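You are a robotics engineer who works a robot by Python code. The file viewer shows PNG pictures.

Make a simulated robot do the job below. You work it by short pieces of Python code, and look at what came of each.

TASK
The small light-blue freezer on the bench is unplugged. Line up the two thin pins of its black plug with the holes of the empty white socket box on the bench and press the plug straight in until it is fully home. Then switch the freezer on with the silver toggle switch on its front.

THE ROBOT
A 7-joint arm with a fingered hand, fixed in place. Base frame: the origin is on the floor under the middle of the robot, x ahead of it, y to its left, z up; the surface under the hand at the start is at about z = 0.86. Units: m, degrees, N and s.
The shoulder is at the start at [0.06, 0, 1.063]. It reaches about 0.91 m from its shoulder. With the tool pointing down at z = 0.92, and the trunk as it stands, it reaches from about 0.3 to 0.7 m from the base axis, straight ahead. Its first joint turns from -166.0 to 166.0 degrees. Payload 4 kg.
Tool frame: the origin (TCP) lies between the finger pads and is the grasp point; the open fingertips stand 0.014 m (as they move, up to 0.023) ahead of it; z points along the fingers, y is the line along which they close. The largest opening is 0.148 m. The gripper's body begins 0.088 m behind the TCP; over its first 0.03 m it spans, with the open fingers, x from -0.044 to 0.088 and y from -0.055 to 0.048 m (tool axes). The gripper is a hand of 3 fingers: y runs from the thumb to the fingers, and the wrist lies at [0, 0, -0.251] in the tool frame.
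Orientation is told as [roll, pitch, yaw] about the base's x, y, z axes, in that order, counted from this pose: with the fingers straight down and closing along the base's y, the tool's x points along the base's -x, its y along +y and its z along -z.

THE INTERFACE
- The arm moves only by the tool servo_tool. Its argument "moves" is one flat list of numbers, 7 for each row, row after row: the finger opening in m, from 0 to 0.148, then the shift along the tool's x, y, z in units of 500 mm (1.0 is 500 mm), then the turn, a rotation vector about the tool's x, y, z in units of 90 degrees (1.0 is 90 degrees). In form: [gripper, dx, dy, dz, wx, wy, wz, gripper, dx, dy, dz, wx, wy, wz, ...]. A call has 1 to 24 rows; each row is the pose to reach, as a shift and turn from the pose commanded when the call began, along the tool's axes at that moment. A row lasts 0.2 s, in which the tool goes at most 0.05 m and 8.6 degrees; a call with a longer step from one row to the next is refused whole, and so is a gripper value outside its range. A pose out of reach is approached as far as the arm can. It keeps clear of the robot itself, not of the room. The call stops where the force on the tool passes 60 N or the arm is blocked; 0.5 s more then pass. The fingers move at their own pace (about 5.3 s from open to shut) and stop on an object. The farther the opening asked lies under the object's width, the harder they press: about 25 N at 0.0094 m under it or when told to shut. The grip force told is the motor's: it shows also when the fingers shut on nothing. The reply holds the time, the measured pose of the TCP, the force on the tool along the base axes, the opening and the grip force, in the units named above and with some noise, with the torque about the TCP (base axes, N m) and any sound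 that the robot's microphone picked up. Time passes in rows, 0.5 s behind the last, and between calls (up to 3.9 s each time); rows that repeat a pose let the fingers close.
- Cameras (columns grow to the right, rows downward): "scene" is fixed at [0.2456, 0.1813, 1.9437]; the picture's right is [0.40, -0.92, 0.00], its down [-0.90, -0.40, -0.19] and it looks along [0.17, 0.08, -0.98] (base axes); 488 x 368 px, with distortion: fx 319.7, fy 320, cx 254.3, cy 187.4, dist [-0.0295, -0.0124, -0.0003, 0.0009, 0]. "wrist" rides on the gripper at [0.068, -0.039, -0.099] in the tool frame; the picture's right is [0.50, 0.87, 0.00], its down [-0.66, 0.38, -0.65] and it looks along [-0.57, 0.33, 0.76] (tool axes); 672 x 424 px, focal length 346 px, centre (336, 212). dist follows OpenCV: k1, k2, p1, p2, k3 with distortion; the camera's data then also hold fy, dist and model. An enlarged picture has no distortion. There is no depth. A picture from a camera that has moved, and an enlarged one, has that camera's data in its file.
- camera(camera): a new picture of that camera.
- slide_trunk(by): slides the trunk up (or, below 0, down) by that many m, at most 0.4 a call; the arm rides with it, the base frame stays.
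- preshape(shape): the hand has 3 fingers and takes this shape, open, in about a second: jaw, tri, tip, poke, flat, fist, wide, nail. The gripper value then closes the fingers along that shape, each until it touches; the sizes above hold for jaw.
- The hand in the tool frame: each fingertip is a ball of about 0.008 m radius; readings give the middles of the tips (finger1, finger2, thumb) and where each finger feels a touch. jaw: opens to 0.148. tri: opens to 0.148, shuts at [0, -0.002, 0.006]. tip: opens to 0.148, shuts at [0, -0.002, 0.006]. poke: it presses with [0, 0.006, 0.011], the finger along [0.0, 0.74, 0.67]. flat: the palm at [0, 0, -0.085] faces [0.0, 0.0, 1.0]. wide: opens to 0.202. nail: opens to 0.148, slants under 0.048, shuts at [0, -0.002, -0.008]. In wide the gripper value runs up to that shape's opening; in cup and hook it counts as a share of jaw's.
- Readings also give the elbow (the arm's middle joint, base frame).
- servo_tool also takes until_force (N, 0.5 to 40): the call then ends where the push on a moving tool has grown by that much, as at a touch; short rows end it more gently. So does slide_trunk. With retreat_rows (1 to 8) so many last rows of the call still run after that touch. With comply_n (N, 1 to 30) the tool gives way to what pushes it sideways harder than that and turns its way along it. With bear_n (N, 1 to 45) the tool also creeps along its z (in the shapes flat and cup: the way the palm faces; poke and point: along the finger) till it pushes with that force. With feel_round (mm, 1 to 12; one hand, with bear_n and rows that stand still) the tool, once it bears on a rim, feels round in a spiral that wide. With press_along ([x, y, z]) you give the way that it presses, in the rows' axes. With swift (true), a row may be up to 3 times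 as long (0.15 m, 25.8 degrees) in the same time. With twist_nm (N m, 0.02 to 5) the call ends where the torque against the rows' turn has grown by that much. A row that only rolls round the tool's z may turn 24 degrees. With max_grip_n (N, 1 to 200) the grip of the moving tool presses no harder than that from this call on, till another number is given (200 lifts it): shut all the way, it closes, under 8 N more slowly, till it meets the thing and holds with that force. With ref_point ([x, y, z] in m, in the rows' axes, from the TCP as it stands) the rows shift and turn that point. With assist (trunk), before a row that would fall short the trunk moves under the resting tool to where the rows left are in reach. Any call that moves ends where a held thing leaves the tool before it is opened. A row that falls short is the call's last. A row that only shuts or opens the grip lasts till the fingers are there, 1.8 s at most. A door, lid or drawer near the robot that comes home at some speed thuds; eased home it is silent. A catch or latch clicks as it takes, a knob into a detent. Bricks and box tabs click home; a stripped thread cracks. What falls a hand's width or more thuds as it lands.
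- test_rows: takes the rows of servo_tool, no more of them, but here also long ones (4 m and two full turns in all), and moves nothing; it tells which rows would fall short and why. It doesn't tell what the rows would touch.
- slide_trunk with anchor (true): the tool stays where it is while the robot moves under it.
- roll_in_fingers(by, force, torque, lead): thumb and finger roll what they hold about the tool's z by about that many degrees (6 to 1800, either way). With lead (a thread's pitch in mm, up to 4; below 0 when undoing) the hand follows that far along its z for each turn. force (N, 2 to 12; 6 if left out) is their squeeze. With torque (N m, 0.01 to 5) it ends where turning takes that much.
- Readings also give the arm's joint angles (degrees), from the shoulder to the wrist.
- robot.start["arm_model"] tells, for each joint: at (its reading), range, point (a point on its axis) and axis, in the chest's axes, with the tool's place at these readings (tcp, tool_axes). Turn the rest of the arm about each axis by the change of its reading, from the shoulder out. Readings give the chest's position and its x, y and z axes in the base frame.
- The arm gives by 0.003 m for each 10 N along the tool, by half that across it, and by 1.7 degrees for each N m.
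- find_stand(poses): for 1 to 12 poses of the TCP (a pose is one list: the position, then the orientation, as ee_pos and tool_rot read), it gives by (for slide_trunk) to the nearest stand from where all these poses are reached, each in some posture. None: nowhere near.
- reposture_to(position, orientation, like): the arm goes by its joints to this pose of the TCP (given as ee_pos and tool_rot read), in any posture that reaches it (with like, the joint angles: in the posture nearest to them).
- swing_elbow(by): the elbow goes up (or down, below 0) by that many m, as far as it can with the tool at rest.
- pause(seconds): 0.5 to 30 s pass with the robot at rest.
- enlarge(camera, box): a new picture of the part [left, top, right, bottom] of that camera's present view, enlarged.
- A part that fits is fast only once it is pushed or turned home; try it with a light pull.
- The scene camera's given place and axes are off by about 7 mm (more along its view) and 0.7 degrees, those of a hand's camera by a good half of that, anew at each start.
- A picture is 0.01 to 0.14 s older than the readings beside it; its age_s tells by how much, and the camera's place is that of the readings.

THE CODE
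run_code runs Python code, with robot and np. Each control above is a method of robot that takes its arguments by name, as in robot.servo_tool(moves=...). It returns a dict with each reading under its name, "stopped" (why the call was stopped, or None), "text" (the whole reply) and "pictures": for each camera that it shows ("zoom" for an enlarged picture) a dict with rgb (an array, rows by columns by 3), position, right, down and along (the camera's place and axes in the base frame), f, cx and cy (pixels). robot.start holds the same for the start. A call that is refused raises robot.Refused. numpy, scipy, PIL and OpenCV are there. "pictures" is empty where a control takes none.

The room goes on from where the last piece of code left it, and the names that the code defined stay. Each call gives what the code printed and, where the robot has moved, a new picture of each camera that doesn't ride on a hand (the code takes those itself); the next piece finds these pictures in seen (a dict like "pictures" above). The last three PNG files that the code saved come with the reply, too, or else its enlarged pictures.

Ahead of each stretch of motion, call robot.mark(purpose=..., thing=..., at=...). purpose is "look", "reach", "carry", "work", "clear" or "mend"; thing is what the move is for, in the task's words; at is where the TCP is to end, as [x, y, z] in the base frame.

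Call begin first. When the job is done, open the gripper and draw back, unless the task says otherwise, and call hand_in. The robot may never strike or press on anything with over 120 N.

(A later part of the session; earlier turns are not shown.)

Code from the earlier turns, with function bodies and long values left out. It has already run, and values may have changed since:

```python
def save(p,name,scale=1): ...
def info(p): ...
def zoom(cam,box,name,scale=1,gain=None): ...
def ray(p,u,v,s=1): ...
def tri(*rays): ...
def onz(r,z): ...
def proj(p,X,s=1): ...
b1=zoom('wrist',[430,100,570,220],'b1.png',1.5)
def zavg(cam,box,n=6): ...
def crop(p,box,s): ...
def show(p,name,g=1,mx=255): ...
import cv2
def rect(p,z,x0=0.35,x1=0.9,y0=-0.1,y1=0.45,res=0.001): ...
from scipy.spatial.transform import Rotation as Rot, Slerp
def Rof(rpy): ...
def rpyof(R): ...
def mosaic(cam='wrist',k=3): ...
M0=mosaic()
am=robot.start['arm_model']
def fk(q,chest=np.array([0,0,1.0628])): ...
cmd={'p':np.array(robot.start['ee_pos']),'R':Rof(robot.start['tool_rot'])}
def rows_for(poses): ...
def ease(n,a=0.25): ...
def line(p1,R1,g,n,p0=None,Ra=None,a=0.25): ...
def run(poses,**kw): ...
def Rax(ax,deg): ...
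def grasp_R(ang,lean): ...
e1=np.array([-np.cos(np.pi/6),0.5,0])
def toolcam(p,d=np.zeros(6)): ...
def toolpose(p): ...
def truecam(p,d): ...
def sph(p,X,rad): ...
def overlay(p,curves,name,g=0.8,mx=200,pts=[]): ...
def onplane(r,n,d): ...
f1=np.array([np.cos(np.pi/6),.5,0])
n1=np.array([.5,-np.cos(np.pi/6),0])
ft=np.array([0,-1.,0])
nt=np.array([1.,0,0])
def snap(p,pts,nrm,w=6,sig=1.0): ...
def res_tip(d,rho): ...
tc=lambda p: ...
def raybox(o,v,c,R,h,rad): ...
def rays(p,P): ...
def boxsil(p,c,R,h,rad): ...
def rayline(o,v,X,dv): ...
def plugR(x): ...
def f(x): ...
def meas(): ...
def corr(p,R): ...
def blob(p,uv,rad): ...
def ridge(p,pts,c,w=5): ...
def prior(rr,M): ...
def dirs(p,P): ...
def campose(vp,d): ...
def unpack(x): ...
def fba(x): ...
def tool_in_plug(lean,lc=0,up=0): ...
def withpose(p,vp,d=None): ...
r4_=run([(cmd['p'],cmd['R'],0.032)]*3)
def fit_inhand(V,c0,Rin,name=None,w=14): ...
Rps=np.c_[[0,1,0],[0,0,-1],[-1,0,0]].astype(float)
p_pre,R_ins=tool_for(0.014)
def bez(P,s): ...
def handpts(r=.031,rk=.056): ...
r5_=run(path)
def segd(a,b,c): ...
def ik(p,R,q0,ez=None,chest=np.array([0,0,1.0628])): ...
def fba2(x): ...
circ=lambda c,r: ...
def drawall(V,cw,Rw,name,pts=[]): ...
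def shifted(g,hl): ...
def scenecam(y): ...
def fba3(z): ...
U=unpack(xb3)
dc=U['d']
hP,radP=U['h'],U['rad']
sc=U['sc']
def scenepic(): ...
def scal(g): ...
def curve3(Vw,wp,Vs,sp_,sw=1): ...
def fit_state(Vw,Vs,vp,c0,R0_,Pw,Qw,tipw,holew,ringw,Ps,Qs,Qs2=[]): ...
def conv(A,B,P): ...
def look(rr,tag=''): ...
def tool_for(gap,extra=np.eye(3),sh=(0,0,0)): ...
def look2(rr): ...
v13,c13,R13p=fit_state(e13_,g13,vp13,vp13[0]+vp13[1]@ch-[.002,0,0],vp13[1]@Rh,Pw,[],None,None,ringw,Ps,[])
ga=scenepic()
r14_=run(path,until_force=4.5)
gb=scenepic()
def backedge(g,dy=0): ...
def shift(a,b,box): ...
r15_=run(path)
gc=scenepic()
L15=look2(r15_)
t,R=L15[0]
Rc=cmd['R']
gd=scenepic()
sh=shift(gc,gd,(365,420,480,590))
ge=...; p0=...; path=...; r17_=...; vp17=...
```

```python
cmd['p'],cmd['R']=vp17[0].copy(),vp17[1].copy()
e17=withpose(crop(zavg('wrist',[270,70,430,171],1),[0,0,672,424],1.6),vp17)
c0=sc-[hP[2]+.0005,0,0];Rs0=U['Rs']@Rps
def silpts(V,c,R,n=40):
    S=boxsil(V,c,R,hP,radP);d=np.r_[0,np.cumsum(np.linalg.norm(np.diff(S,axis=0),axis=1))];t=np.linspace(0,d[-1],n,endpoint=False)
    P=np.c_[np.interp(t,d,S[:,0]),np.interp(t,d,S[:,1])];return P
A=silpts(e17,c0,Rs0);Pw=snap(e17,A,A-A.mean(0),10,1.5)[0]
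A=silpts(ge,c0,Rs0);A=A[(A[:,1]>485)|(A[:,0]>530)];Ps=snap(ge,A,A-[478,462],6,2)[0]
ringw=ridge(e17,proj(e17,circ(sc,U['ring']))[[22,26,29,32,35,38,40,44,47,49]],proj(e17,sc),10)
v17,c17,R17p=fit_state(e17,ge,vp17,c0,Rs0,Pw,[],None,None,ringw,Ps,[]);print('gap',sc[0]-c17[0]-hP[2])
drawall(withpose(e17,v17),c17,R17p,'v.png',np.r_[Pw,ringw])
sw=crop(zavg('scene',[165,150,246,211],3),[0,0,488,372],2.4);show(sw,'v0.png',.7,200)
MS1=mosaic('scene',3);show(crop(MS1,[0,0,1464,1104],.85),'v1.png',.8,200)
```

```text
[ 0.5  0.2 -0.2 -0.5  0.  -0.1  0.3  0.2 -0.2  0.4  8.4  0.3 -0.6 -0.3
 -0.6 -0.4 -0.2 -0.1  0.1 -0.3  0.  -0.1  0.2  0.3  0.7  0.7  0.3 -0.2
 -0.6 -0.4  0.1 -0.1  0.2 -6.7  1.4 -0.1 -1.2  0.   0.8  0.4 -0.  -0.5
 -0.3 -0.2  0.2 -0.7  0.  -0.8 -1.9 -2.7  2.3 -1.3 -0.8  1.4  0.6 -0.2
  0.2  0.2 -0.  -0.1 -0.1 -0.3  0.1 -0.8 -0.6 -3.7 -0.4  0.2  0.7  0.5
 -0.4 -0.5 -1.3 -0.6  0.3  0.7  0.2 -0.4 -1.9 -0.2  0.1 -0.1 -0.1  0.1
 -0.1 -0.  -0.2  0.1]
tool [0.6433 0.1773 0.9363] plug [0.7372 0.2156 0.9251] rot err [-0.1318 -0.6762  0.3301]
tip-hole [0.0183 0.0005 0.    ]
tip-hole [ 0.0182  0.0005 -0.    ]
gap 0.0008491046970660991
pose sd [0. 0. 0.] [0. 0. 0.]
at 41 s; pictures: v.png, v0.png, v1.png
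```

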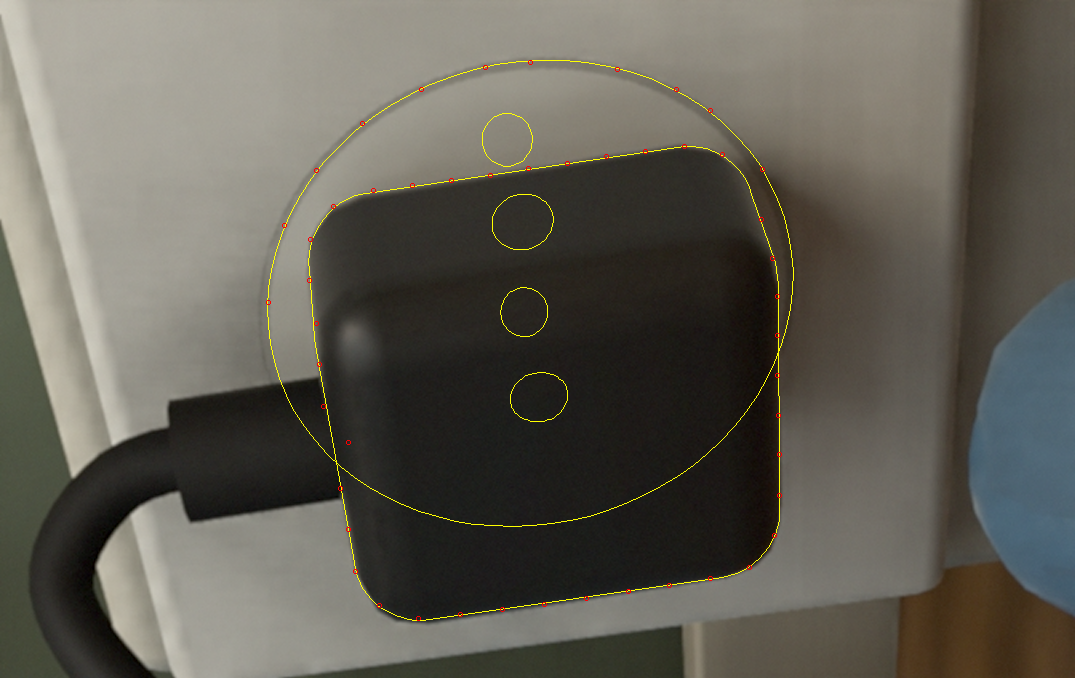

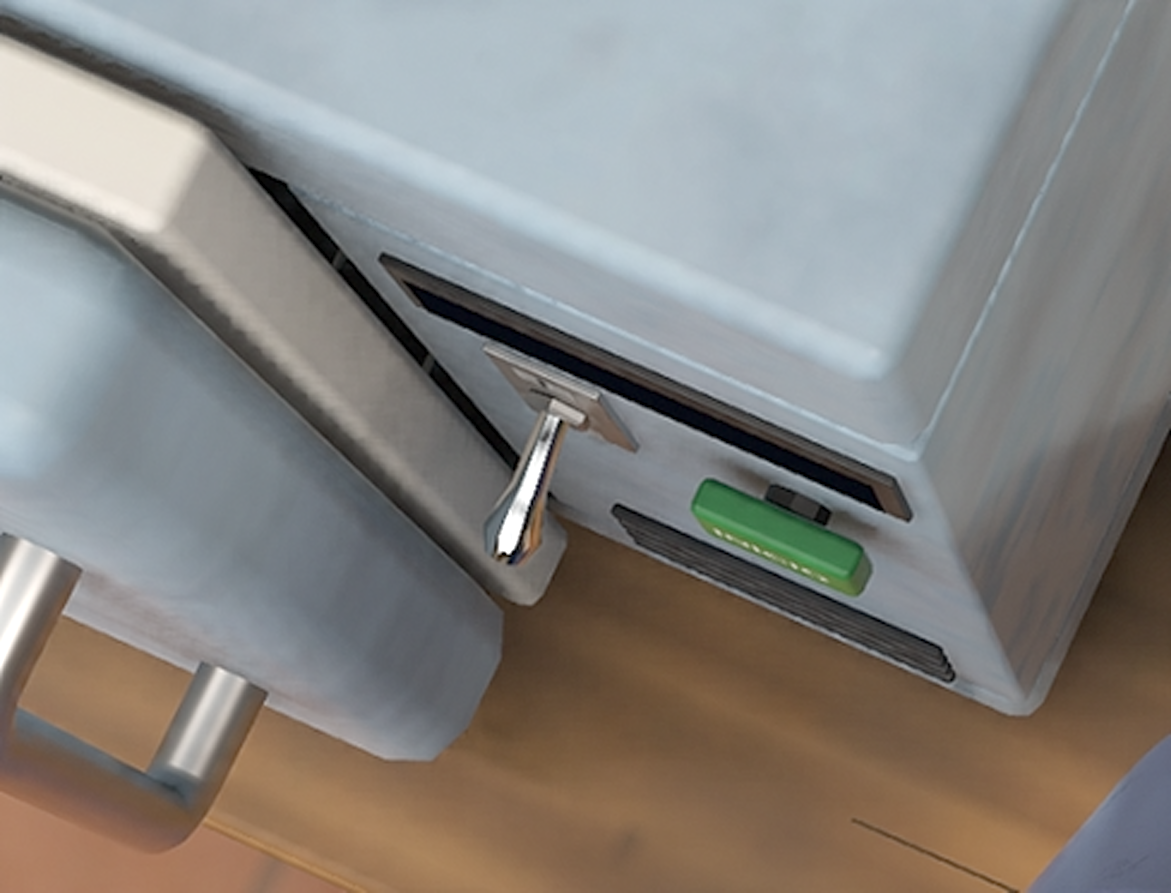

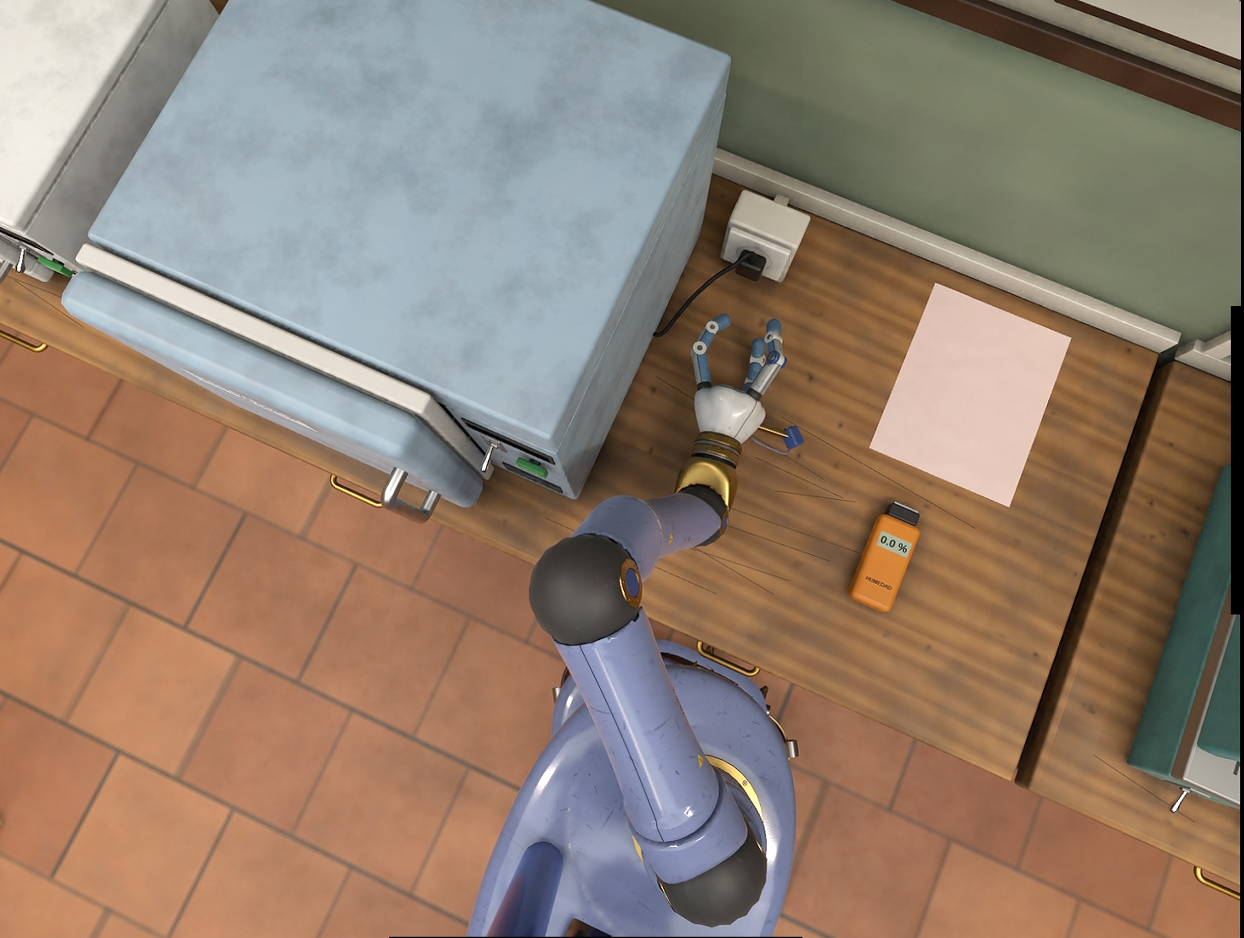

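```python
Sw=scal(sw);B1=withpose(b1,U['vp'][0]);V0=withpose(M0,U['vp'][0])
for k,a_,b_ in[('knob',(513,530),(673,228)),('tip',(507,558),(690,195)),('base',(553,418),(572,392)),('plate top R',(600,392),(560,484)),('plate top L',(484,347),(684,548)),('plate bot R',(636,451),(447,313)),
 ('btn top R front',(848,577),(278,188)),('btn top L front',(696,508),(460,295)),('disp top R',(893,478),(303,540)),('disp bot R',(910,520),(222,351))]:
    print(k,tri(ray(Sw,*a_),ray(B1,*b_,1.5)))
for k,a_,b_ in[('disp top L',(380,257),(1742,788)),('seam',(918,458),(1392,690)),('bottom corner',(1022,714),(1167,136)),('frame bot',(532,604),(1440,241)),('door bot',(432,760),(1545,155)),('door bot back',(501,640),(1465,230))]:
    print(k,tri(ray(Sw,*a_),ray(V0,*b_)))
print('frame top',onplane(ray(Sw,158,230),[1,0,0],.334),onplane(ray(Sw,207,130),[1,0,0],.356))
for x_ in(.30,.305,.31): print('handle roots',onplane(ray(Sw,42,545),[1,0,0],x_),onplane(ray(Sw,235,675),[1,0,0],x_))
print('handle bar',onz(ray(Sw,170,815),1.0))
```

```text
knob (array([0.3334, 0.3878, 1.0697]), [0.0005981185096484888, 0.0005981185096485531])
tip (array([0.3285, 0.3868, 1.0682]), [0.00024086534710238746, 0.00024086534710248062])
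base (array([0.356 , 0.3873, 1.0816]), [0.00047879283364583543, 0.00047879283364590764])
plate top R (array([0.3605, 0.3755, 1.1066]), [0.00014464096141153756, 0.0001446409614116162])
plate top L (array([0.3595, 0.3988, 1.1071]), [0.0002015945422988737, 0.00020159454229882917])
plate bot R (array([0.3592, 0.3731, 1.0664]), [0.0010839199480288087, 0.0010839199480286573])
btn top R front (array([0.3497, 0.3208, 1.0914]), [0.0007196101826189806, 0.0007196101826189047])
btn top L front (array([0.3498, 0.3527, 1.0919]), [0.00033514199537039777, 0.00033514199537039305])
disp top R (array([0.3604, 0.31  , 1.158 ]), [0.0005891435291678297, 0.0005891435291678791])
disp bot R (array([0.3596, 0.3094, 1.1247]), [0.0006888290639521762, 0.0006888290639521329])
disp top L (array([0.3596, 0.4089, 1.1594]), [0.00034526618994979764, 0.0003452661899497742])
seam (array([0.3618, 0.3036, 1.1819]), [0.0006482847667346283, 0.0006482847667346844])
bottom corner (array([0.3635, 0.3066, 0.8668]), [0.00012385845897450819, 0.0001238584589745073])
frame bot (array([0.3383, 0.4199, 0.8851]), [0.0006647303812454963, 0.0006647303812455441])
door bot (array([0.2948, 0.4213, 0.9014]), [0.0009036003377995494, 0.0009036003377995732])
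door bot back (array([0.3283, 0.4211, 0.8926]), [0.0005246909532044406, 0.0005246909532044827])
frame top [0.334  0.4112 1.2644] [0.356  0.4218 1.2337]
handle roots [0.3    0.5005 0.9769] [0.3    0.4989 0.8028]
handle roots [0.305  0.5289 0.8911] [0.305  0.5271 0.7016]
handle roots [0.31   0.5573 0.8053] [0.31   0.5553 0.6003]
handle bar [0.2586 0.4432 1.    ]
at 41 s; pictures: none, as the robot has not moved
```

```python
def Rtool(az,pitch,phi):
    a,p,f=np.radians([az,pitch,phi]);z=np.array([np.cos(p)*np.cos(a),np.cos(p)*np.sin(a),-np.sin(p)]);l=np.array([-np.sin(a),np.cos(a),0]);u=np.cross(z,l)
    y=u*np.cos(f)+l*np.sin(f);return np.c_[np.cross(y,z),y,z]
boxes={'body':([.360,.297,.86],[.79,.85,1.25]),'door':([.285,.413,.88],[.36,.85,1.25]),'handle':([.245,.432,.95],[.29,.47,1.17]),'button':([.348,.317,1.073],[.36,.356,1.094]),'bench':([.26,-.5,.5],[.9,1.2,.861])}
def clr(X,rad):
    return {k:round(float((np.linalg.norm(np.maximum(np.maximum(np.array(lo)-X,X-np.array(hi)),0),axis=1)-rad).min()),3) for k,(lo,hi) in boxes.items()}
def hclr(p,R,H): return clr(np.array([p+R@h for h,_ in H]),np.array([r for _,r in H]))
pA=np.array([.36,.19,1.07]);RA=Rtool(12,58,85)
rv=Rot.from_matrix(cmd['R'].T@RA).as_rotvec();print(np.degrees(np.linalg.norm(rv)))
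n=15;ss=ease(n,.25)
pathA=[(bez([cmd['p'],cmd['p']+[-.06,-.005,.06],pA+[.1,-.02,-.01],pA],a),cmd['R']@Rot.from_rotvec(rv*a).as_matrix(),.058) for a in ss]
q=np.array(r17_['joint angles'])
for p,R,g in pathA:
    q,c_=ik(p,R,q);P=fk(q)[2];A=np.linspace(P[4],P[5],10)
    print(p,q.round(0),hclr(p,R,handpts(.037,.059)),'arm',min(clr(np.r_[A,P[3:4]],.04).values()))
print(robot.test_rows(moves=rows_for(pathA))['text'])
```

```text
76.4112645107598
[0.6411 0.1774 0.9394] [ -52.   53.  -32.  123.   23.  -68. -123.] {'body': 0.055, 'door': 0.221, 'handle': 0.256, 'button': 0.163, 'bench': 0.015} arm 0.054
[0.6342 0.1769 0.9458] [ -53.   50.  -31.  125.   23.  -66. -123.] {'body': 0.055, 'door': 0.217, 'handle': 0.251, 'button': 0.151, 'bench': 0.022} arm 0.065
[0.6219 0.1761 0.9565] [ -54.   45.  -31.  127.   24.  -61. -123.] {'body': 0.055, 'door': 0.212, 'handle': 0.243, 'button': 0.134, 'bench': 0.035} arm 0.078
[0.603  0.1751 0.9712] [ -56.   37.  -31.  131.   26.  -54. -124.] {'body': 0.055, 'door': 0.206, 'handle': 0.234, 'button': 0.117, 'bench': 0.053} arm 0.09
[0.5804 0.1744 0.9867] [ -59.   29.  -32.  134.   30.  -46. -127.] {'body': 0.057, 'door': 0.202, 'handle': 0.226, 'button': 0.106, 'bench': 0.07} arm 0.092
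[0.5559 0.174  1.0017] [ -62.   21.  -33.  136.   37.  -38. -133.] {'body': 0.058, 'door': 0.198, 'handle': 0.22, 'button': 0.103, 'bench': 0.087} arm 0.092
[0.5299 0.1741 1.0158] [ -67.   13.  -34.  137.   50.  -32. -143.] {'body': 0.059, 'door': 0.196, 'handle': 0.216, 'button': 0.1, 'bench': 0.104} arm 0.095
[0.5029 0.1748 1.0288] [ -69.    5.  -34.  137.   68.  -29. -159.] {'body': 0.061, 'door': 0.195, 'handle': 0.215, 'button': 0.103, 'bench': 0.12} arm 0.101
[0.475  0.1761 1.0405] [  47.  -13.   79.  138.   90.  -15. -172.] {'body': 0.063, 'door': 0.194, 'handle': 0.216, 'button': 0.101, 'bench': 0.136} arm 0.111
[0.4468 0.1781 1.0507] [-107.  -13.  -60.  141.   90.  -41. -172.] {'body': 0.064, 'door': 0.192, 'handle': 0.215, 'button': 0.104, 'bench': 0.15} arm 0.125
[0.4185 0.181  1.0591] [-139.  -49.  -65.  139.   90.  -84. -172.] {'body': 0.065, 'door': 0.19, 'handle': 0.216, 'button': 0.105, 'bench': 0.161} arm 0.133
[0.3926 0.1844 1.0651] [-153.  -73.  -54.  137.   90. -112. -172.] {'body': 0.066, 'door': 0.186, 'handle': 0.213, 'button': 0.1, 'bench': 0.17} arm 0.14
[0.3743 0.1873 1.0682] [-153.  -75.  -51.  135.   94. -112. -172.] {'body': 0.066, 'door': 0.184, 'handle': 0.212, 'button': 0.097, 'bench': 0.175} arm 0.144
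[0.3635 0.1893 1.0696] [-153.  -75.  -50.  135.   97. -112. -169.] {'body': 0.066, 'door': 0.183, 'handle': 0.211, 'button': 0.093, 'bench': 0.178} arm 0.148
[0.36 0.19 1.07] [-153.  -75.  -49.  135.   98. -112. -168.] {'body': 0.066, 'door': 0.183, 'handle': 0.21, 'button': 0.092, 'bench': 0.179} arm 0.15
would fall short: row 9, 10, 11, 12, 13, 14, 15 (row 9: joint 7 at its end (1 is at the shoulder); short by 0.004 m and 1.0 degrees; another posture of the arm reaches the last pose; with assist the robot looks for a place from which the rows are in reach)
fingertips at the last pose, as now bent (base frame): [[0.334, 0.206, 1.048], [0.389, 0.212, 1.083], [0.368, 0.153, 1.063]]
at 41 s; pictures: scene
```

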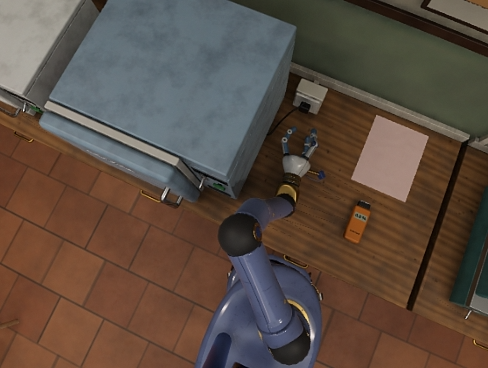

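```python
AX=np.array(am['axis']);AX=AX/np.linalg.norm(AX,axis=1)[:,None];PT=np.array(am['point']);RG=np.array(am['range'])
def rodr(a,t):
    K=np.array([[0,-a[2],a[1]],[a[2],0,-a[0]],[-a[1],a[0],0]]);return np.eye(3)+np.sin(t)*K+(1-np.cos(t))*K@K
def fkj(q,cz=1.0635):
    R=np.eye(3);t=np.array([0,0,cz]);P=[];A=[]
    for i in range(7):
        P.append(R@PT[i]+t);A.append(R@AX[i]);Q=rodr(AX[i],np.radians(q[i]-am['at'][i]));t=t+R@(PT[i]-Q@PT[i]);R=R@Q
    p=R@np.array(am['tcp'])+t;P=np.array(P);A=np.array(A)
    return p,R@np.array(am['tool_axes']).T,P,np.r_[np.cross(A,p-P).T,A.T]
def follow(q,path,sub=3):
    q=np.array(q,float);out=[];p0,Ra,_,_=fkj(q)
    for p1,Rb,_ in path:
        rv=Rot.from_matrix(Rb@Ra.T).as_rotvec()
        for k in range(1,sub+1):
            p=p0+(p1-p0)*k/sub;R=Rot.from_rotvec(rv*k/sub).as_matrix()@Ra
            for it in range(2):
                t,Rq,P,J=fkj(q);e=np.r_[p-t,Rot.from_matrix(R@Rq.T).as_rotvec()];q=q+np.degrees(J.T@np.linalg.solve(J@J.T+1e-5*np.eye(6),e))
        out.append(q.copy());p0,Ra=p1,Rb
    return np.array(out)
# check the emulation on the carry already made
pa,Ra,_,_=fkj(r4_['joint angles']);rv=Rot.from_matrix(Ra.T@R_ins).as_rotvec()
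pth=[(bez([pa,pa+[-.005,-.02,.05],p_pre+[-.03,0,.022],p_pre],a),Ra@Rot.from_rotvec(rv*b).as_matrix(),0) for a,b in zip(ease(19,.2),np.r_[0,ease(18,.2)])]
print(follow(r4_['joint angles'],pth)[-1].round(),r5_['joint angles'])
z=cmd['R'][:,2];az0=np.degrees(np.arctan2(z[1],z[0]));pi0=-np.degrees(np.arcsin(z[2]));Rr=Rtool(az0,pi0,0);ph0=np.degrees(np.arctan2(cmd['R'][:,1]@Rtool(az0,pi0,90)[:,1],cmd['R'][:,1]@Rr[:,1]));print(az0,pi0,ph0)
o0=np.array([az0,pi0,ph0])
def mk(pA,oA,om,n=15):
    return [(bez([cmd['p'],cmd['p']+[-.06,-.012,.05],pA+[.1,-.025,-.01],pA],a),Rtool(*bez([o0,om,oA],a)),.058) for a in ease(n,.25)]
def mk2(pA,oA,pC,oC,om,n=12):
    return [(bez([pA,[.27,.21,1.08],[.26,.30,1.06],pC],a),Rtool(*bez([oA,om,oC],a)),.058) for a in ease(n,.25)]
pC=np.array([.305,.37,1.05]);oC=np.array([22,35,80]);res=[]
for azA in(-20,-10,0):
  for piA in(35,45,55):
    for azm in(-30,-20,-10):
      for pim in(10,25):
        pA=np.array([.39,.17,1.07]);oA=np.array([azA,piA,90]);om=np.array([azm,pim,120])
        pth=mk(pA,oA,om)+mk2(pA,oA,pC,oC,[5,58,85]);Q=follow(r17_['joint angles'],pth,2)
        marg=np.minimum(Q-RG[:,0],RG[:,1]-Q).min();L=np.linalg.norm(np.diff(Q,axis=0),axis=1).sum()
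        c_=min(min(hclr(p,R,handpts(.037,.068)).values()) for p,R,_ in pth[3:-3])
        res.append((round(L),round(marg),c_,azA,piA,azm,pim,Q[14].round().tolist(),Q[-1].round().tolist()))
for r in sorted(res)[:25]:print(r)
```

```text
[-79. 101. -77. 108.  23. -40. -72.] [-78.7, 99.4, -76.4, 108.8, 21.4, -40.6, -73.0]
6.818126017917228 3.0633811232984107 143.15772553636583
(183, 9, 0.029, -20, 35, -30, 10, [-79.0, -4.0, -18.0, 136.0, 112.0, -62.0, -147.0], [-88.0, 2.0, -9.0, 134.0, 97.0, -44.0, -138.0])
(185, 9, 0.029, -20, 35, -20, 10, [-79.0, -5.0, -18.0, 136.0, 112.0, -62.0, -147.0], [-89.0, 2.0, -10.0, 134.0, 97.0, -44.0, -138.0])
(186, 5, 0.029, -10, 35, -30, 10, [-78.0, -11.0, -18.0, 142.0, 105.0, -56.0, -150.0], [-88.0, 2.0, -9.0, 134.0, 97.0, -44.0, -138.0])
(187, 5, 0.029, -10, 35, -20, 10, [-78.0, -11.0, -18.0, 142.0, 105.0, -56.0, -150.0], [-89.0, 2.0, -9.0, 134.0, 97.0, -44.0, -138.0])
(190, 7, 0.029, -20, 35, -10, 10, [-79.0, -5.0, -18.0, 136.0, 112.0, -62.0, -147.0], [-89.0, 2.0, -10.0, 134.0, 97.0, -44.0, -138.0])
(192, 4, 0.029, -10, 35, -10, 10, [-78.0, -11.0, -18.0, 142.0, 105.0, -56.0, -150.0], [-89.0, 2.0, -9.0, 134.0, 97.0, -44.0, -138.0])
(193, 5, 0.029, -10, 35, -30, 25, [-81.0, -11.0, -21.0, 142.0, 104.0, -57.0, -150.0], [-91.0, 2.0, -12.0, 134.0, 97.0, -44.0, -138.0])
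(193, 9, 0.029, -20, 35, -30, 25, [-82.0, -5.0, -21.0, 136.0, 112.0, -63.0, -146.0], [-92.0, 2.0, -12.0, 134.0, 97.0, -44.0, -138.0])
(194, 5, 0.029, -10, 35, -20, 25, [-81.0, -11.0, -21.0, 142.0, 104.0, -57.0, -150.0], [-92.0, 2.0, -12.0, 134.0, 97.0, -44.0, -138.0])
(194, 9, 0.029, -20, 45, -30, 10, [-76.0, -7.0, -20.0, 132.0, 123.0, -58.0, -161.0], [-86.0, 2.0, -7.0, 134.0, 97.0, -44.0, -138.0])
(195, 9, 0.029, -20, 35, -20, 25, [-82.0, -5.0, -21.0, 136.0, 112.0, -63.0, -146.0], [-92.0, 2.0, -13.0, 134.0, 97.0, -44.0, -138.0])
(196, 0, 0.029, 0, 35, -30, 10, [-77.0, -17.0, -20.0, 147.0, 97.0, -49.0, -154.0], [-88.0, 2.0, -8.0, 134.0, 97.0, -44.0, -138.0])
(196, 0, 0.029, 0, 35, -20, 10, [-76.0, -17.0, -19.0, 147.0, 98.0, -49.0, -154.0], [-88.0, 2.0, -8.0, 134.0, 97.0, -44.0, -138.0])
(197, 9, 0.029, -20, 45, -20, 10, [-77.0, -7.0, -21.0, 132.0, 123.0, -58.0, -161.0], [-87.0, 2.0, -8.0, 134.0, 97.0, -44.0, -138.0])
(199, 0, 0.029, 0, 35, -30, 25, [-79.0, -17.0, -22.0, 147.0, 97.0, -50.0, -154.0], [-90.0, 2.0, -11.0, 134.0, 97.0, -44.0, -138.0])
(199, 5, 0.029, -10, 45, -30, 10, [-76.0, -13.0, -21.0, 136.0, 118.0, -52.0, -166.0], [-86.0, 2.0, -7.0, 134.0, 97.0, -44.0, -138.0])
(200, 0, 0.029, 0, 35, -20, 25, [-79.0, -17.0, -22.0, 147.0, 97.0, -50.0, -154.0], [-90.0, 2.0, -11.0, 134.0, 97.0, -44.0, -138.0])
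(200, 5, 0.029, -10, 35, -10, 25, [-82.0, -11.0, -21.0, 142.0, 104.0, -57.0, -150.0], [-92.0, 2.0, -13.0, 134.0, 97.0, -44.0, -138.0])
(201, 9, 0.029, -20, 35, -10, 25, [-83.0, -5.0, -22.0, 136.0, 112.0, -63.0, -146.0], [-93.0, 2.0, -14.0, 134.0, 97.0, -44.0, -138.0])
(201, 9, 0.029, -20, 45, -30, 25, [-79.0, -7.0, -22.0, 132.0, 122.0, -59.0, -160.0], [-89.0, 2.0, -10.0, 134.0, 97.0, -44.0, -138.0])
(202, 0, 0.029, 0, 35, -10, 10, [-76.0, -17.0, -19.0, 147.0, 98.0, -49.0, -154.0], [-87.0, 2.0, -8.0, 134.0, 97.0, -44.0, -138.0])
(202, 5, 0.029, -10, 45, -20, 10, [-77.0, -13.0, -22.0, 136.0, 118.0, -52.0, -166.0], [-87.0, 2.0, -7.0, 134.0, 97.0, -44.0, -138.0])
(203, 5, 0.029, -10, 45, -30, 25, [-78.0, -13.0, -23.0, 136.0, 118.0, -53.0, -166.0], [-89.0, 2.0, -9.0, 134.0, 97.0, -44.0, -138.0])
(203, 9, 0.029, -20, 45, -10, 10, [-78.0, -7.0, -21.0, 132.0, 123.0, -59.0, -160.0], [-88.0, 2.0, -9.0, 134.0, 97.0, -44.0, -138.0])
(205, 0, 0.029, 0, 35, -10, 25, [-79.0, -17.0, -21.0, 147.0, 97.0, -50.0, -154.0], [-90.0, 2.0, -10.0, 134.0, 97.0, -44.0, -138.0])
at 41 s; pictures: none, as the robot has not moved
```

```python
Hpoke=[(np.array([0,0,.006]),.009),(np.array([0,-.016,-.009]),.011),(np.array([0,-.04,-.04]),.012)]
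for d_ in(f1,e1):Hpoke+=[(.067*d_+[0,0,-.048],.012),(.04*d_+[0,0,-.03],.011)]
Hpoke+=[(.03*d_+[0,0,-.1],.025) for d_ in(f1,e1,ft)]+handpts()[-4:]
pA=np.array([.42,.185,1.075]);oA=np.array([-10,34,85]);om=np.array([-8,12,118])
pathA=mk(pA,oA,om,14);pathB=mk2(pA,oA,pC,oC,[-8,50,80])
Q=follow(r17_['joint angles'],pathA+pathB)
for (p,R,g),q in zip(pathA+pathB,Q):
    P=fkj(q)[2];A=np.linspace(P[4],P[5],10)
    print(p,q.round(0),hclr(p,R,Hpoke if p[0]<.421 else handpts(.037,.059)),'arm',min(clr(np.r_[A,P[3:4]],.04).values()))
print(robot.test_rows(moves=rows_for(pathA[1:]+pathB[1:]))['text'])
```

```text
[0.6408 0.1771 0.9393] [ -52.   53.  -32.  123.   23.  -69. -123.] {'body': 0.055, 'door': 0.221, 'handle': 0.256, 'button': 0.163, 'bench': 0.014} arm 0.053
[0.6334 0.1756 0.9457] [ -53.   51.  -31.  124.   25.  -68. -123.] {'body': 0.055, 'door': 0.216, 'handle': 0.25, 'button': 0.154, 'bench': 0.021} arm 0.062
[0.6209 0.1735 0.9567] [ -54.   47.  -30.  127.   27.  -65. -122.] {'body': 0.057, 'door': 0.209, 'handle': 0.24, 'button': 0.139, 'bench': 0.032} arm 0.072
[0.6038 0.171  0.9723] [ -56.   41.  -30.  130.   31.  -62. -122.] {'body': 0.059, 'door': 0.202, 'handle': 0.228, 'button': 0.12, 'bench': 0.048} arm 0.082
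[0.5855 0.169  0.9889] [ -58.   35.  -29.  133.   35.  -58. -122.] {'body': 0.061, 'door': 0.194, 'handle': 0.218, 'button': 0.104, 'bench': 0.066} arm 0.085
[0.5665 0.1677 1.0053] [ -60.   28.  -28.  135.   41.  -54. -124.] {'body': 0.063, 'door': 0.187, 'handle': 0.208, 'button': 0.094, 'bench': 0.084} arm 0.082
[0.5465 0.1674 1.0212] [ -63.   22.  -28.  137.   49.  -51. -127.] {'body': 0.066, 'door': 0.18, 'handle': 0.2, 'button': 0.089, 'bench': 0.102} arm 0.082
[0.5255 0.1681 1.0359] [ -66.   15.  -28.  138.   58.  -48. -131.] {'body': 0.065, 'door': 0.174, 'handle': 0.193, 'button': 0.084, 'bench': 0.119} arm 0.085
[0.5032 0.1699 1.0491] [ -69.    9.  -27.  139.   68.  -47. -136.] {'body': 0.064, 'door': 0.168, 'handle': 0.187, 'button': 0.083, 'bench': 0.135} arm 0.091
[0.4795 0.1729 1.0602] [ -71.    3.  -25.  138.   80.  -48. -141.] {'body': 0.062, 'door': 0.163, 'handle': 0.18, 'button': 0.083, 'bench': 0.149} arm 0.098
[0.4551 0.1772 1.0685] [ -73.   -1.  -23.  138.   90.  -49. -144.] {'body': 0.058, 'door': 0.161, 'handle': 0.175, 'button': 0.082, 'bench': 0.162} arm 0.108
[0.436  0.1812 1.0728] [ -75.   -4.  -21.  138.   97.  -51. -145.] {'body': 0.058, 'door': 0.16, 'handle': 0.173, 'button': 0.079, 'bench': 0.169} arm 0.116
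[0.424  0.184  1.0746] [ -76.   -5.  -20.  137.  101.  -52. -146.] {'body': 0.057, 'door': 0.157, 'handle': 0.173, 'button': 0.077, 'bench': 0.173} arm 0.122
[0.42  0.185 1.075] [ -76.   -6.  -20.  137.  103.  -53. -146.] {'body': 0.05, 'door': 0.157, 'handle': 0.173, 'button': 0.072, 'bench': 0.183} arm 0.123
[0.4118 0.1865 1.0753] [ -77.   -7.  -19.  137.  104.  -54. -146.] {'body': 0.049, 'door': 0.156, 'handle': 0.173, 'button': 0.07, 'bench': 0.184} arm 0.129
[0.3889 0.1916 1.0757] [ -79.   -9.  -17.  138.  108.  -56. -147.] {'body': 0.053, 'door': 0.157, 'handle': 0.171, 'button': 0.067, 'bench': 0.187} arm 0.145
[0.3562 0.2026 1.0756] [ -82.  -11.  -14.  138.  114.  -60. -147.] {'body': 0.056, 'door': 0.148, 'handle': 0.167, 'button': 0.074, 'bench': 0.19} arm 0.168
[0.3255 0.2191 1.0741] [ -84.  -11.  -11.  138.  119.  -62. -147.] {'body': 0.048, 'door': 0.135, 'handle': 0.152, 'button': 0.078, 'bench': 0.192} arm 0.187
[0.3035 0.2387 1.0715] [ -87.  -10.   -8.  137.  121.  -62. -146.] {'body': 0.048, 'door': 0.125, 'handle': 0.135, 'button': 0.069, 'bench': 0.193} arm 0.191
[0.2893 0.2607 1.0681] [ -88.   -8.   -7.  135.  122.  -62. -146.] {'body': 0.053, 'door': 0.115, 'handle': 0.119, 'button': 0.062, 'bench': 0.193} arm 0.189
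[0.2824 0.2843 1.0641] [ -89.   -6.   -6.  134.  121.  -59. -145.] {'body': 0.061, 'door': 0.093, 'handle': 0.102, 'button': 0.058, 'bench': 0.19} arm 0.185
[0.2821 0.3089 1.0599] [ -89.   -4.   -6.  133.  117.  -56. -145.] {'body': 0.064, 'door': 0.068, 'handle': 0.086, 'button': 0.055, 'bench': 0.186} arm 0.178
[0.2875 0.3338 1.0557] [ -89.   -2.   -6.  133.  112.  -52. -143.] {'body': 0.059, 'door': 0.044, 'handle': 0.063, 'button': 0.051, 'bench': 0.18} arm 0.169
[0.296  0.3542 1.0524] [ -88.    0.   -7.  133.  105.  -48. -141.] {'body': 0.05, 'door': 0.025, 'handle': 0.044, 'button': 0.044, 'bench': 0.172} arm 0.16
[0.3026 0.3661 1.0506] [ -88.    1.   -8.  134.   99.  -45. -139.] {'body': 0.044, 'door': 0.014, 'handle': 0.033, 'button': 0.041, 'bench': 0.168} arm 0.154
[0.305 0.37  1.05 ] [ -87.    2.   -8.  134.   97.  -44. -138.] {'body': 0.041, 'door': 0.011, 'handle': 0.03, 'button': 0.039, 'bench': 0.166} arm 0.152
every row is in reach
fingertips at the last pose, as now bent (base frame): [[0.286, 0.387, 1.023], [0.324, 0.391, 1.075], [0.32, 0.336, 1.041]]
at 41 s; pictures: scene
```

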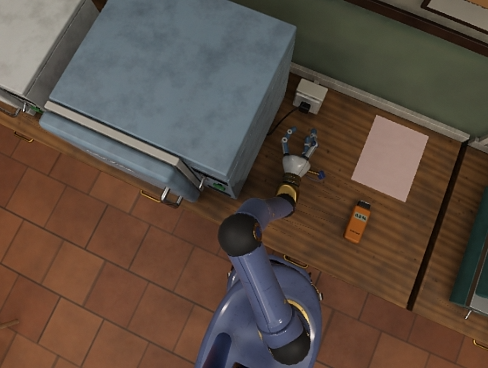

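```python
def retime(poses,n,g,a=.2):
    P=np.array([p for p,_,_ in poses]);RR=Rot.from_matrix([R for _,R,_ in poses])
    d=np.r_[0,np.cumsum(np.hypot(np.linalg.norm(np.diff(P,axis=0),axis=1),.2*(RR[1:]*RR[:-1].inv()).magnitude()))];d/=d[-1];sl=Slerp(d,RR)
    return [(np.array([np.interp(s,d,P[:,k]) for k in range(3)]),sl(min(s,1)).as_matrix(),g) for s in ease(n,a)]
dense=[(cmd['p'],cmd['R'],0)]+mk(pA,oA,om,60)+[x for x in mk2(pA,oA,pC,oC,[-6,48,80],60) if x[0][1]<.312]
path=retime(dense,20,.058)
print([min(hclr(p,R,handpts(.037,.059)).values()) for p,R,_ in path],hclr(*path[-1][:2],handpts(.06,.07)))
tr=robot.test_rows(moves=rows_for(path))['text'];print(tr)
if tr.startswith('every'):
    robot.mark(purpose='reach',thing='silver toggle switch',at=[0.328,0.386,1.05])
    r18_=run(path)
    r19_=robot.preshape(shape='poke');print(r19_['text'])
    M19=mosaic();vp19=prior(r19_,M19)
    show(crop(M19,[0,0,2016,1272],.6),'v.png',.7,200)
    s19=scal(crop(zavg('scene',[140,150,280,270],1),[0,0,488,372],2.2));show(s19,'v0.png',.7,200)
```

```text
[0.015, 0.021, 0.032, 0.049, 0.061, 0.064, 0.067, 0.064, 0.064, 0.06, 0.057, 0.055, 0.057, 0.057, 0.048, 0.04, 0.038, 0.032, 0.032, 0.032] {'body': 0.032, 'door': 0.062, 'handle': 0.073, 'button': 0.02, 'bench': 0.151}
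every row is in reach
fingertips at the last pose, as now bent (base frame): [[0.265, 0.33, 1.034], [0.308, 0.325, 1.083], [0.288, 0.272, 1.051]]
time_s: 45.5
ee_pos: [0.2831, 0.3086, 1.0592]
tool_rot: [10.8, -49.1, -6.2]
force: [0.0, -0.4, 0.4]
moment: [0.03, 0.01, 0.0]
gripper_width: 0.0573
gripper_force: 0.1
shape: jaw
fingertips: [[0.0314, 0.0186, 0.0064], [-0.0316, 0.019, 0.0053], [0.0, -0.0375, 0.0057]]
joint angles: [-84.6, -3.9, -1.3, 134.1, 116.2, -55.7, -144.1]
elbow: [0.0634, 0.0151, 1.3997]
joints allow a turn about the tool's z of: [310.0, -20.0]
trunk travel left (down, up): [-0.499, 0.091]
chest position: [-0.0003, -0.0002, 1.0628]
chest axes: [[1.0, 0.0, 0.0], [0.0, 1.0, 0.0001], [0.0, -0.0001, 1.0]]
stopped: None  cmd [0.2821 0.3089 1.0599] [ 11.2056 -48.9193  -6.4147]
time_s: 47.1
ee_pos: [0.283, 0.3088, 1.0593]
tool_rot: [10.9, -49.1, -6.2]
force: [0.0, 0.7, 0.1]
moment: [-0.03, 0.0, -0.02]
gripper_width: 0.0004
gripper_force: 0.0
shape: poke
fingertips: [[0.0148, 0.0083, -0.0294], [-0.015, 0.0077, -0.0291], [0.0003, 0.0032, 0.0051]]
joint angles: [-84.6, -3.9, -1.3, 134.2, 116.2, -55.7, -144.0]
elbow: [0.0607, 0.0121, 1.4012]
trunk travel left (down, up): [-0.499, 0.091]
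chest position: [-0.0003, -0.0, 1.0628]
chest axes: [[1.0, 0.0, 0.0], [0.0, 1.0, -0.0001], [0.0, 0.0001, 1.0]]
pose sd [0. 0. 0.] [0. 0. 0.]
at 47 s; pictures: scene, v.png, v0.png
```

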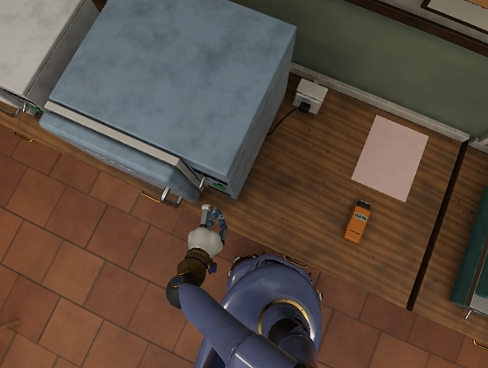

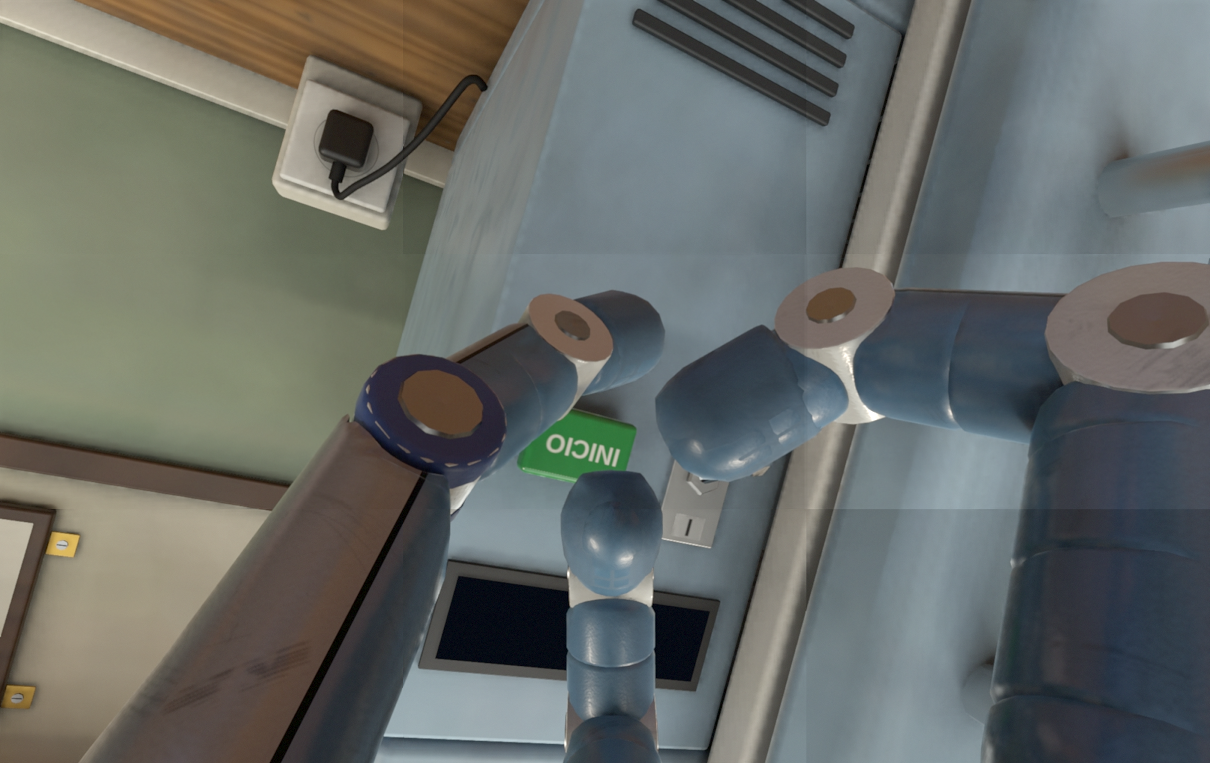

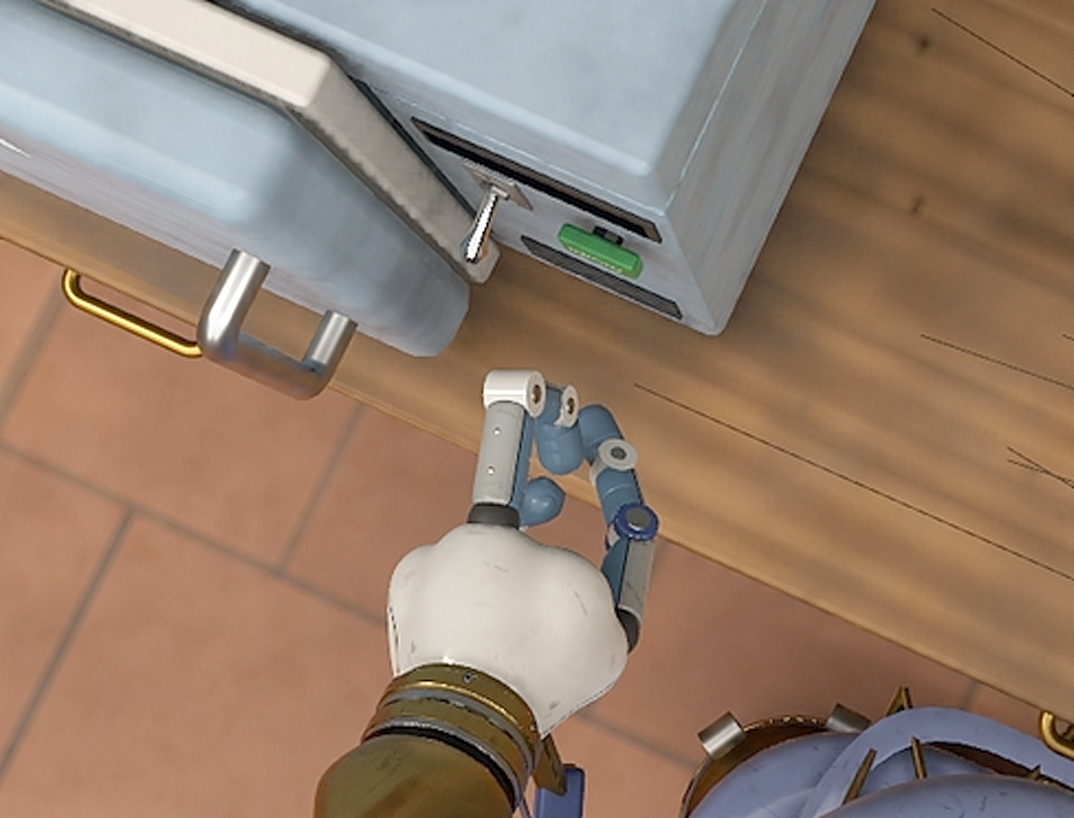

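```python
V19=withpose(M19,vp19)
for uv,n_,f_,h in[((1157,320),n1,f1,.0095),((830,303),n1,f1,.009),((440,402),nt,ft,.0105),((572,325),nt,ft,.009)]:
    X=onplane(ray(toolcam(M19,dc),*uv,.6),n_,h);print(uv,round(X@f_,4),round(X[2],4))
for k,a_,b_,c_ in[('plate top R',(600,392),(560,484),(662,539)),('plate top L',(484,347),(684,548),(710,547))]:
    print(k,tri(ray(Sw,*a_),ray(B1,*b_,1.5),ray(V19,*c_,.6)))
print('disp top L',tri(ray(Sw,380,257),ray(V0,1742,788),ray(V19,696,690,.6)))
print('knob proj',proj(V19,[.3334,.3878,1.0697],.6),proj(V19,[.3285,.3868,1.068],.6))
print('handle low root',tri(ray(s19,342,315),ray(V19,1108,188,.6)),'top root',tri(ray(s19,252,257),ray(V19,975,695,.6)))
for uv in[(905,30),(790,440),(710,750)]:print('frame back',onplane(ray(V19,*uv,.6),[1,0,0],.36))
for uv in[(968,20),(830,520),(772,750)]:print('frame front',onplane(ray(V19,*uv,.6),[0,1,0],.415))
show(crop(zavg('wrist',[330,200,480,320],2),[0,0,672,424],1.5),'v.png',.7,200)
```

```text
(1157, 320) 0.0632 -0.0469
(830, 303) 0.0384 -0.0247
(440, 402) 0.0298 -0.0407
(572, 325) 0.0127 -0.0118
plate top R (array([0.3596, 0.3748, 1.1092]), [0.00036677123891253326, 0.0013899393251831417, 0.001413477021986125])
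plate top L (array([0.3592, 0.3969, 1.1097]), [0.001298569308694069, 0.0006512530939257032, 0.0010418274187401079])
disp top L (array([0.3594, 0.4072, 1.1613]), [0.001221102566572023, 0.0006632431493067341, 0.0009190608367768011])
knob proj [765.6456 446.5724] [774.1435 443.3765]
handle low root (array([0.2929, 0.4524, 0.969 ]), [0.0012190258713393495, 0.0012190258713393684]) top root (array([0.2918, 0.4512, 1.1226]), [0.001346974814888101, 0.001346974814888081])
frame back [0.36   0.4194 0.9048]
frame back [0.36   0.4178 1.0654]
frame back [0.36   0.4196 1.1834]
frame front [0.3263 0.415  0.9192]
frame front [0.3276 0.415  1.0869]
frame front [0.326  0.415  1.1615]
at 47 s; pictures: v.png
```

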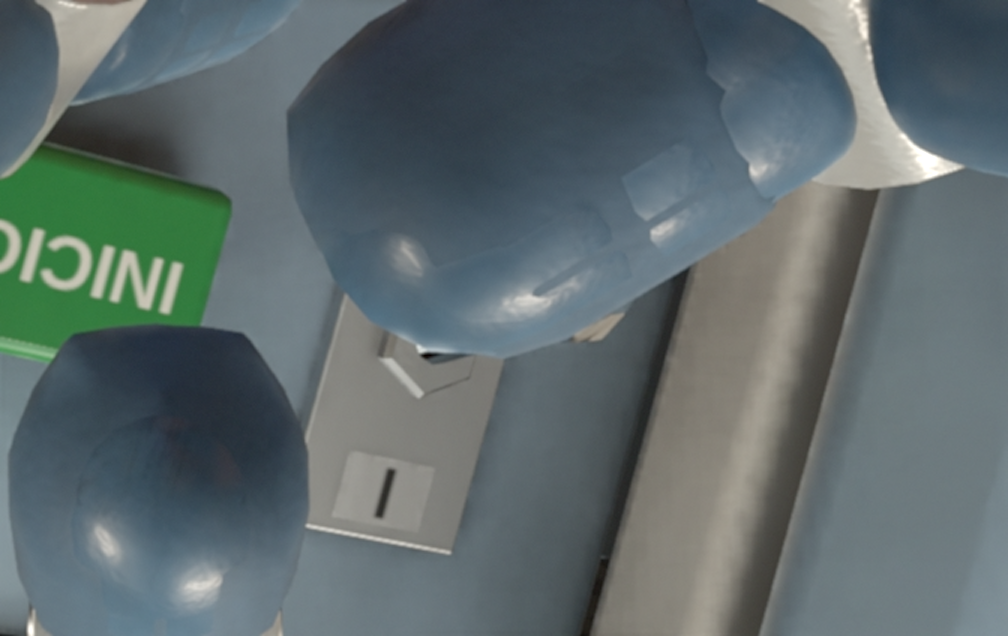

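```python
boxes['door']=([.290,.415,.88],[.36,.85,1.25]);boxes['handle']=([.245,.44,.955],[.292,.465,1.135])
def chain(P,r,n=4): return [(a+(b-a)*t,r) for a,b in zip(np.array(P[:-1]),np.array(P[1:])) for t in np.linspace(0,1,n)]
tipT=np.array([0,.0032,.0051])
Hth=chain([tipT,[0,-.0127,-.0118],[0,-.03,-.041],[0,-.035,-.095]],.0105)
Hf=sum([chain([.017*d_+[0,0,-.029],.038*d_+[0,0,-.025],.063*d_+[0,0,-.047],.035*d_+[0,0,-.095]],.011) for d_ in(f1,e1)],[])+[(.03*d_+[0,0,-.1],.025) for d_ in(f1,e1,ft)]+handpts()[-4:]
piv=np.array([.360,.386,1.087])
def lever(ang): return piv+np.outer(np.linspace(0,.032,8),[-np.cos(np.radians(ang)),0,np.sin(np.radians(ang))])
def lclr(p,R,H,ang):
    X=np.array([p+R@h for h,_ in H]);r=np.array([r for _,r in H]);return float((np.linalg.norm(X[:,None]-lever(ang)[None],axis=2).min(1)-r-.006).min())
res=[];q19=r19_['joint angles']
for az in(15,22,30,38,45):
  for pi_ in(0,10,20,30):
    for ph in(0,20,40,60,80,100):
        R=Rtool(az,pi_,ph);cs=[];ls=[]
        for z_,ang in((1.046,-29),(1.058,-29),(1.072,0),(1.072,29),(1.088,29)):
            p=np.array([.332,.388,z_])-R@tipT;cs.append(min(hclr(p,R,Hth+Hf).values()));ls.append(lclr(p,R,Hf,ang))
        p=np.array([.332,.388,1.046])-R@tipT
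        if min(cs)>.008:
            Q=follow(q19,line(p,R,0,8),1);marg=np.minimum(Q-RG[:,0],RG[:,1]-Q).min()
            res.append((min(cs),round(min(ls),3),round(marg),az,pi_,ph,round(np.degrees(np.arcsin((R@[0,.68,.73])[2]))),Q[-1].round().tolist()))
for r in sorted(res,key=lambda r:-min(r[0],r[1]+.004)):
    if r[2]>3 and r[1]>.004:print(r)
```

```text
(0.01, 0.005, 9, 22, 20, 80, -8, [-83.0, 11.0, -3.0, 138.0, 74.0, -56.0, -113.0])
(0.014, 0.005, 5, 30, 20, 80, -8, [-81.0, 7.0, -5.0, 142.0, 60.0, -51.0, -108.0])
(0.009, 0.01, 7, 22, 10, 80, -1, [-85.0, 17.0, -3.0, 140.0, 66.0, -69.0, -101.0])
at 47 s; pictures: none, as the robot has not moved
```

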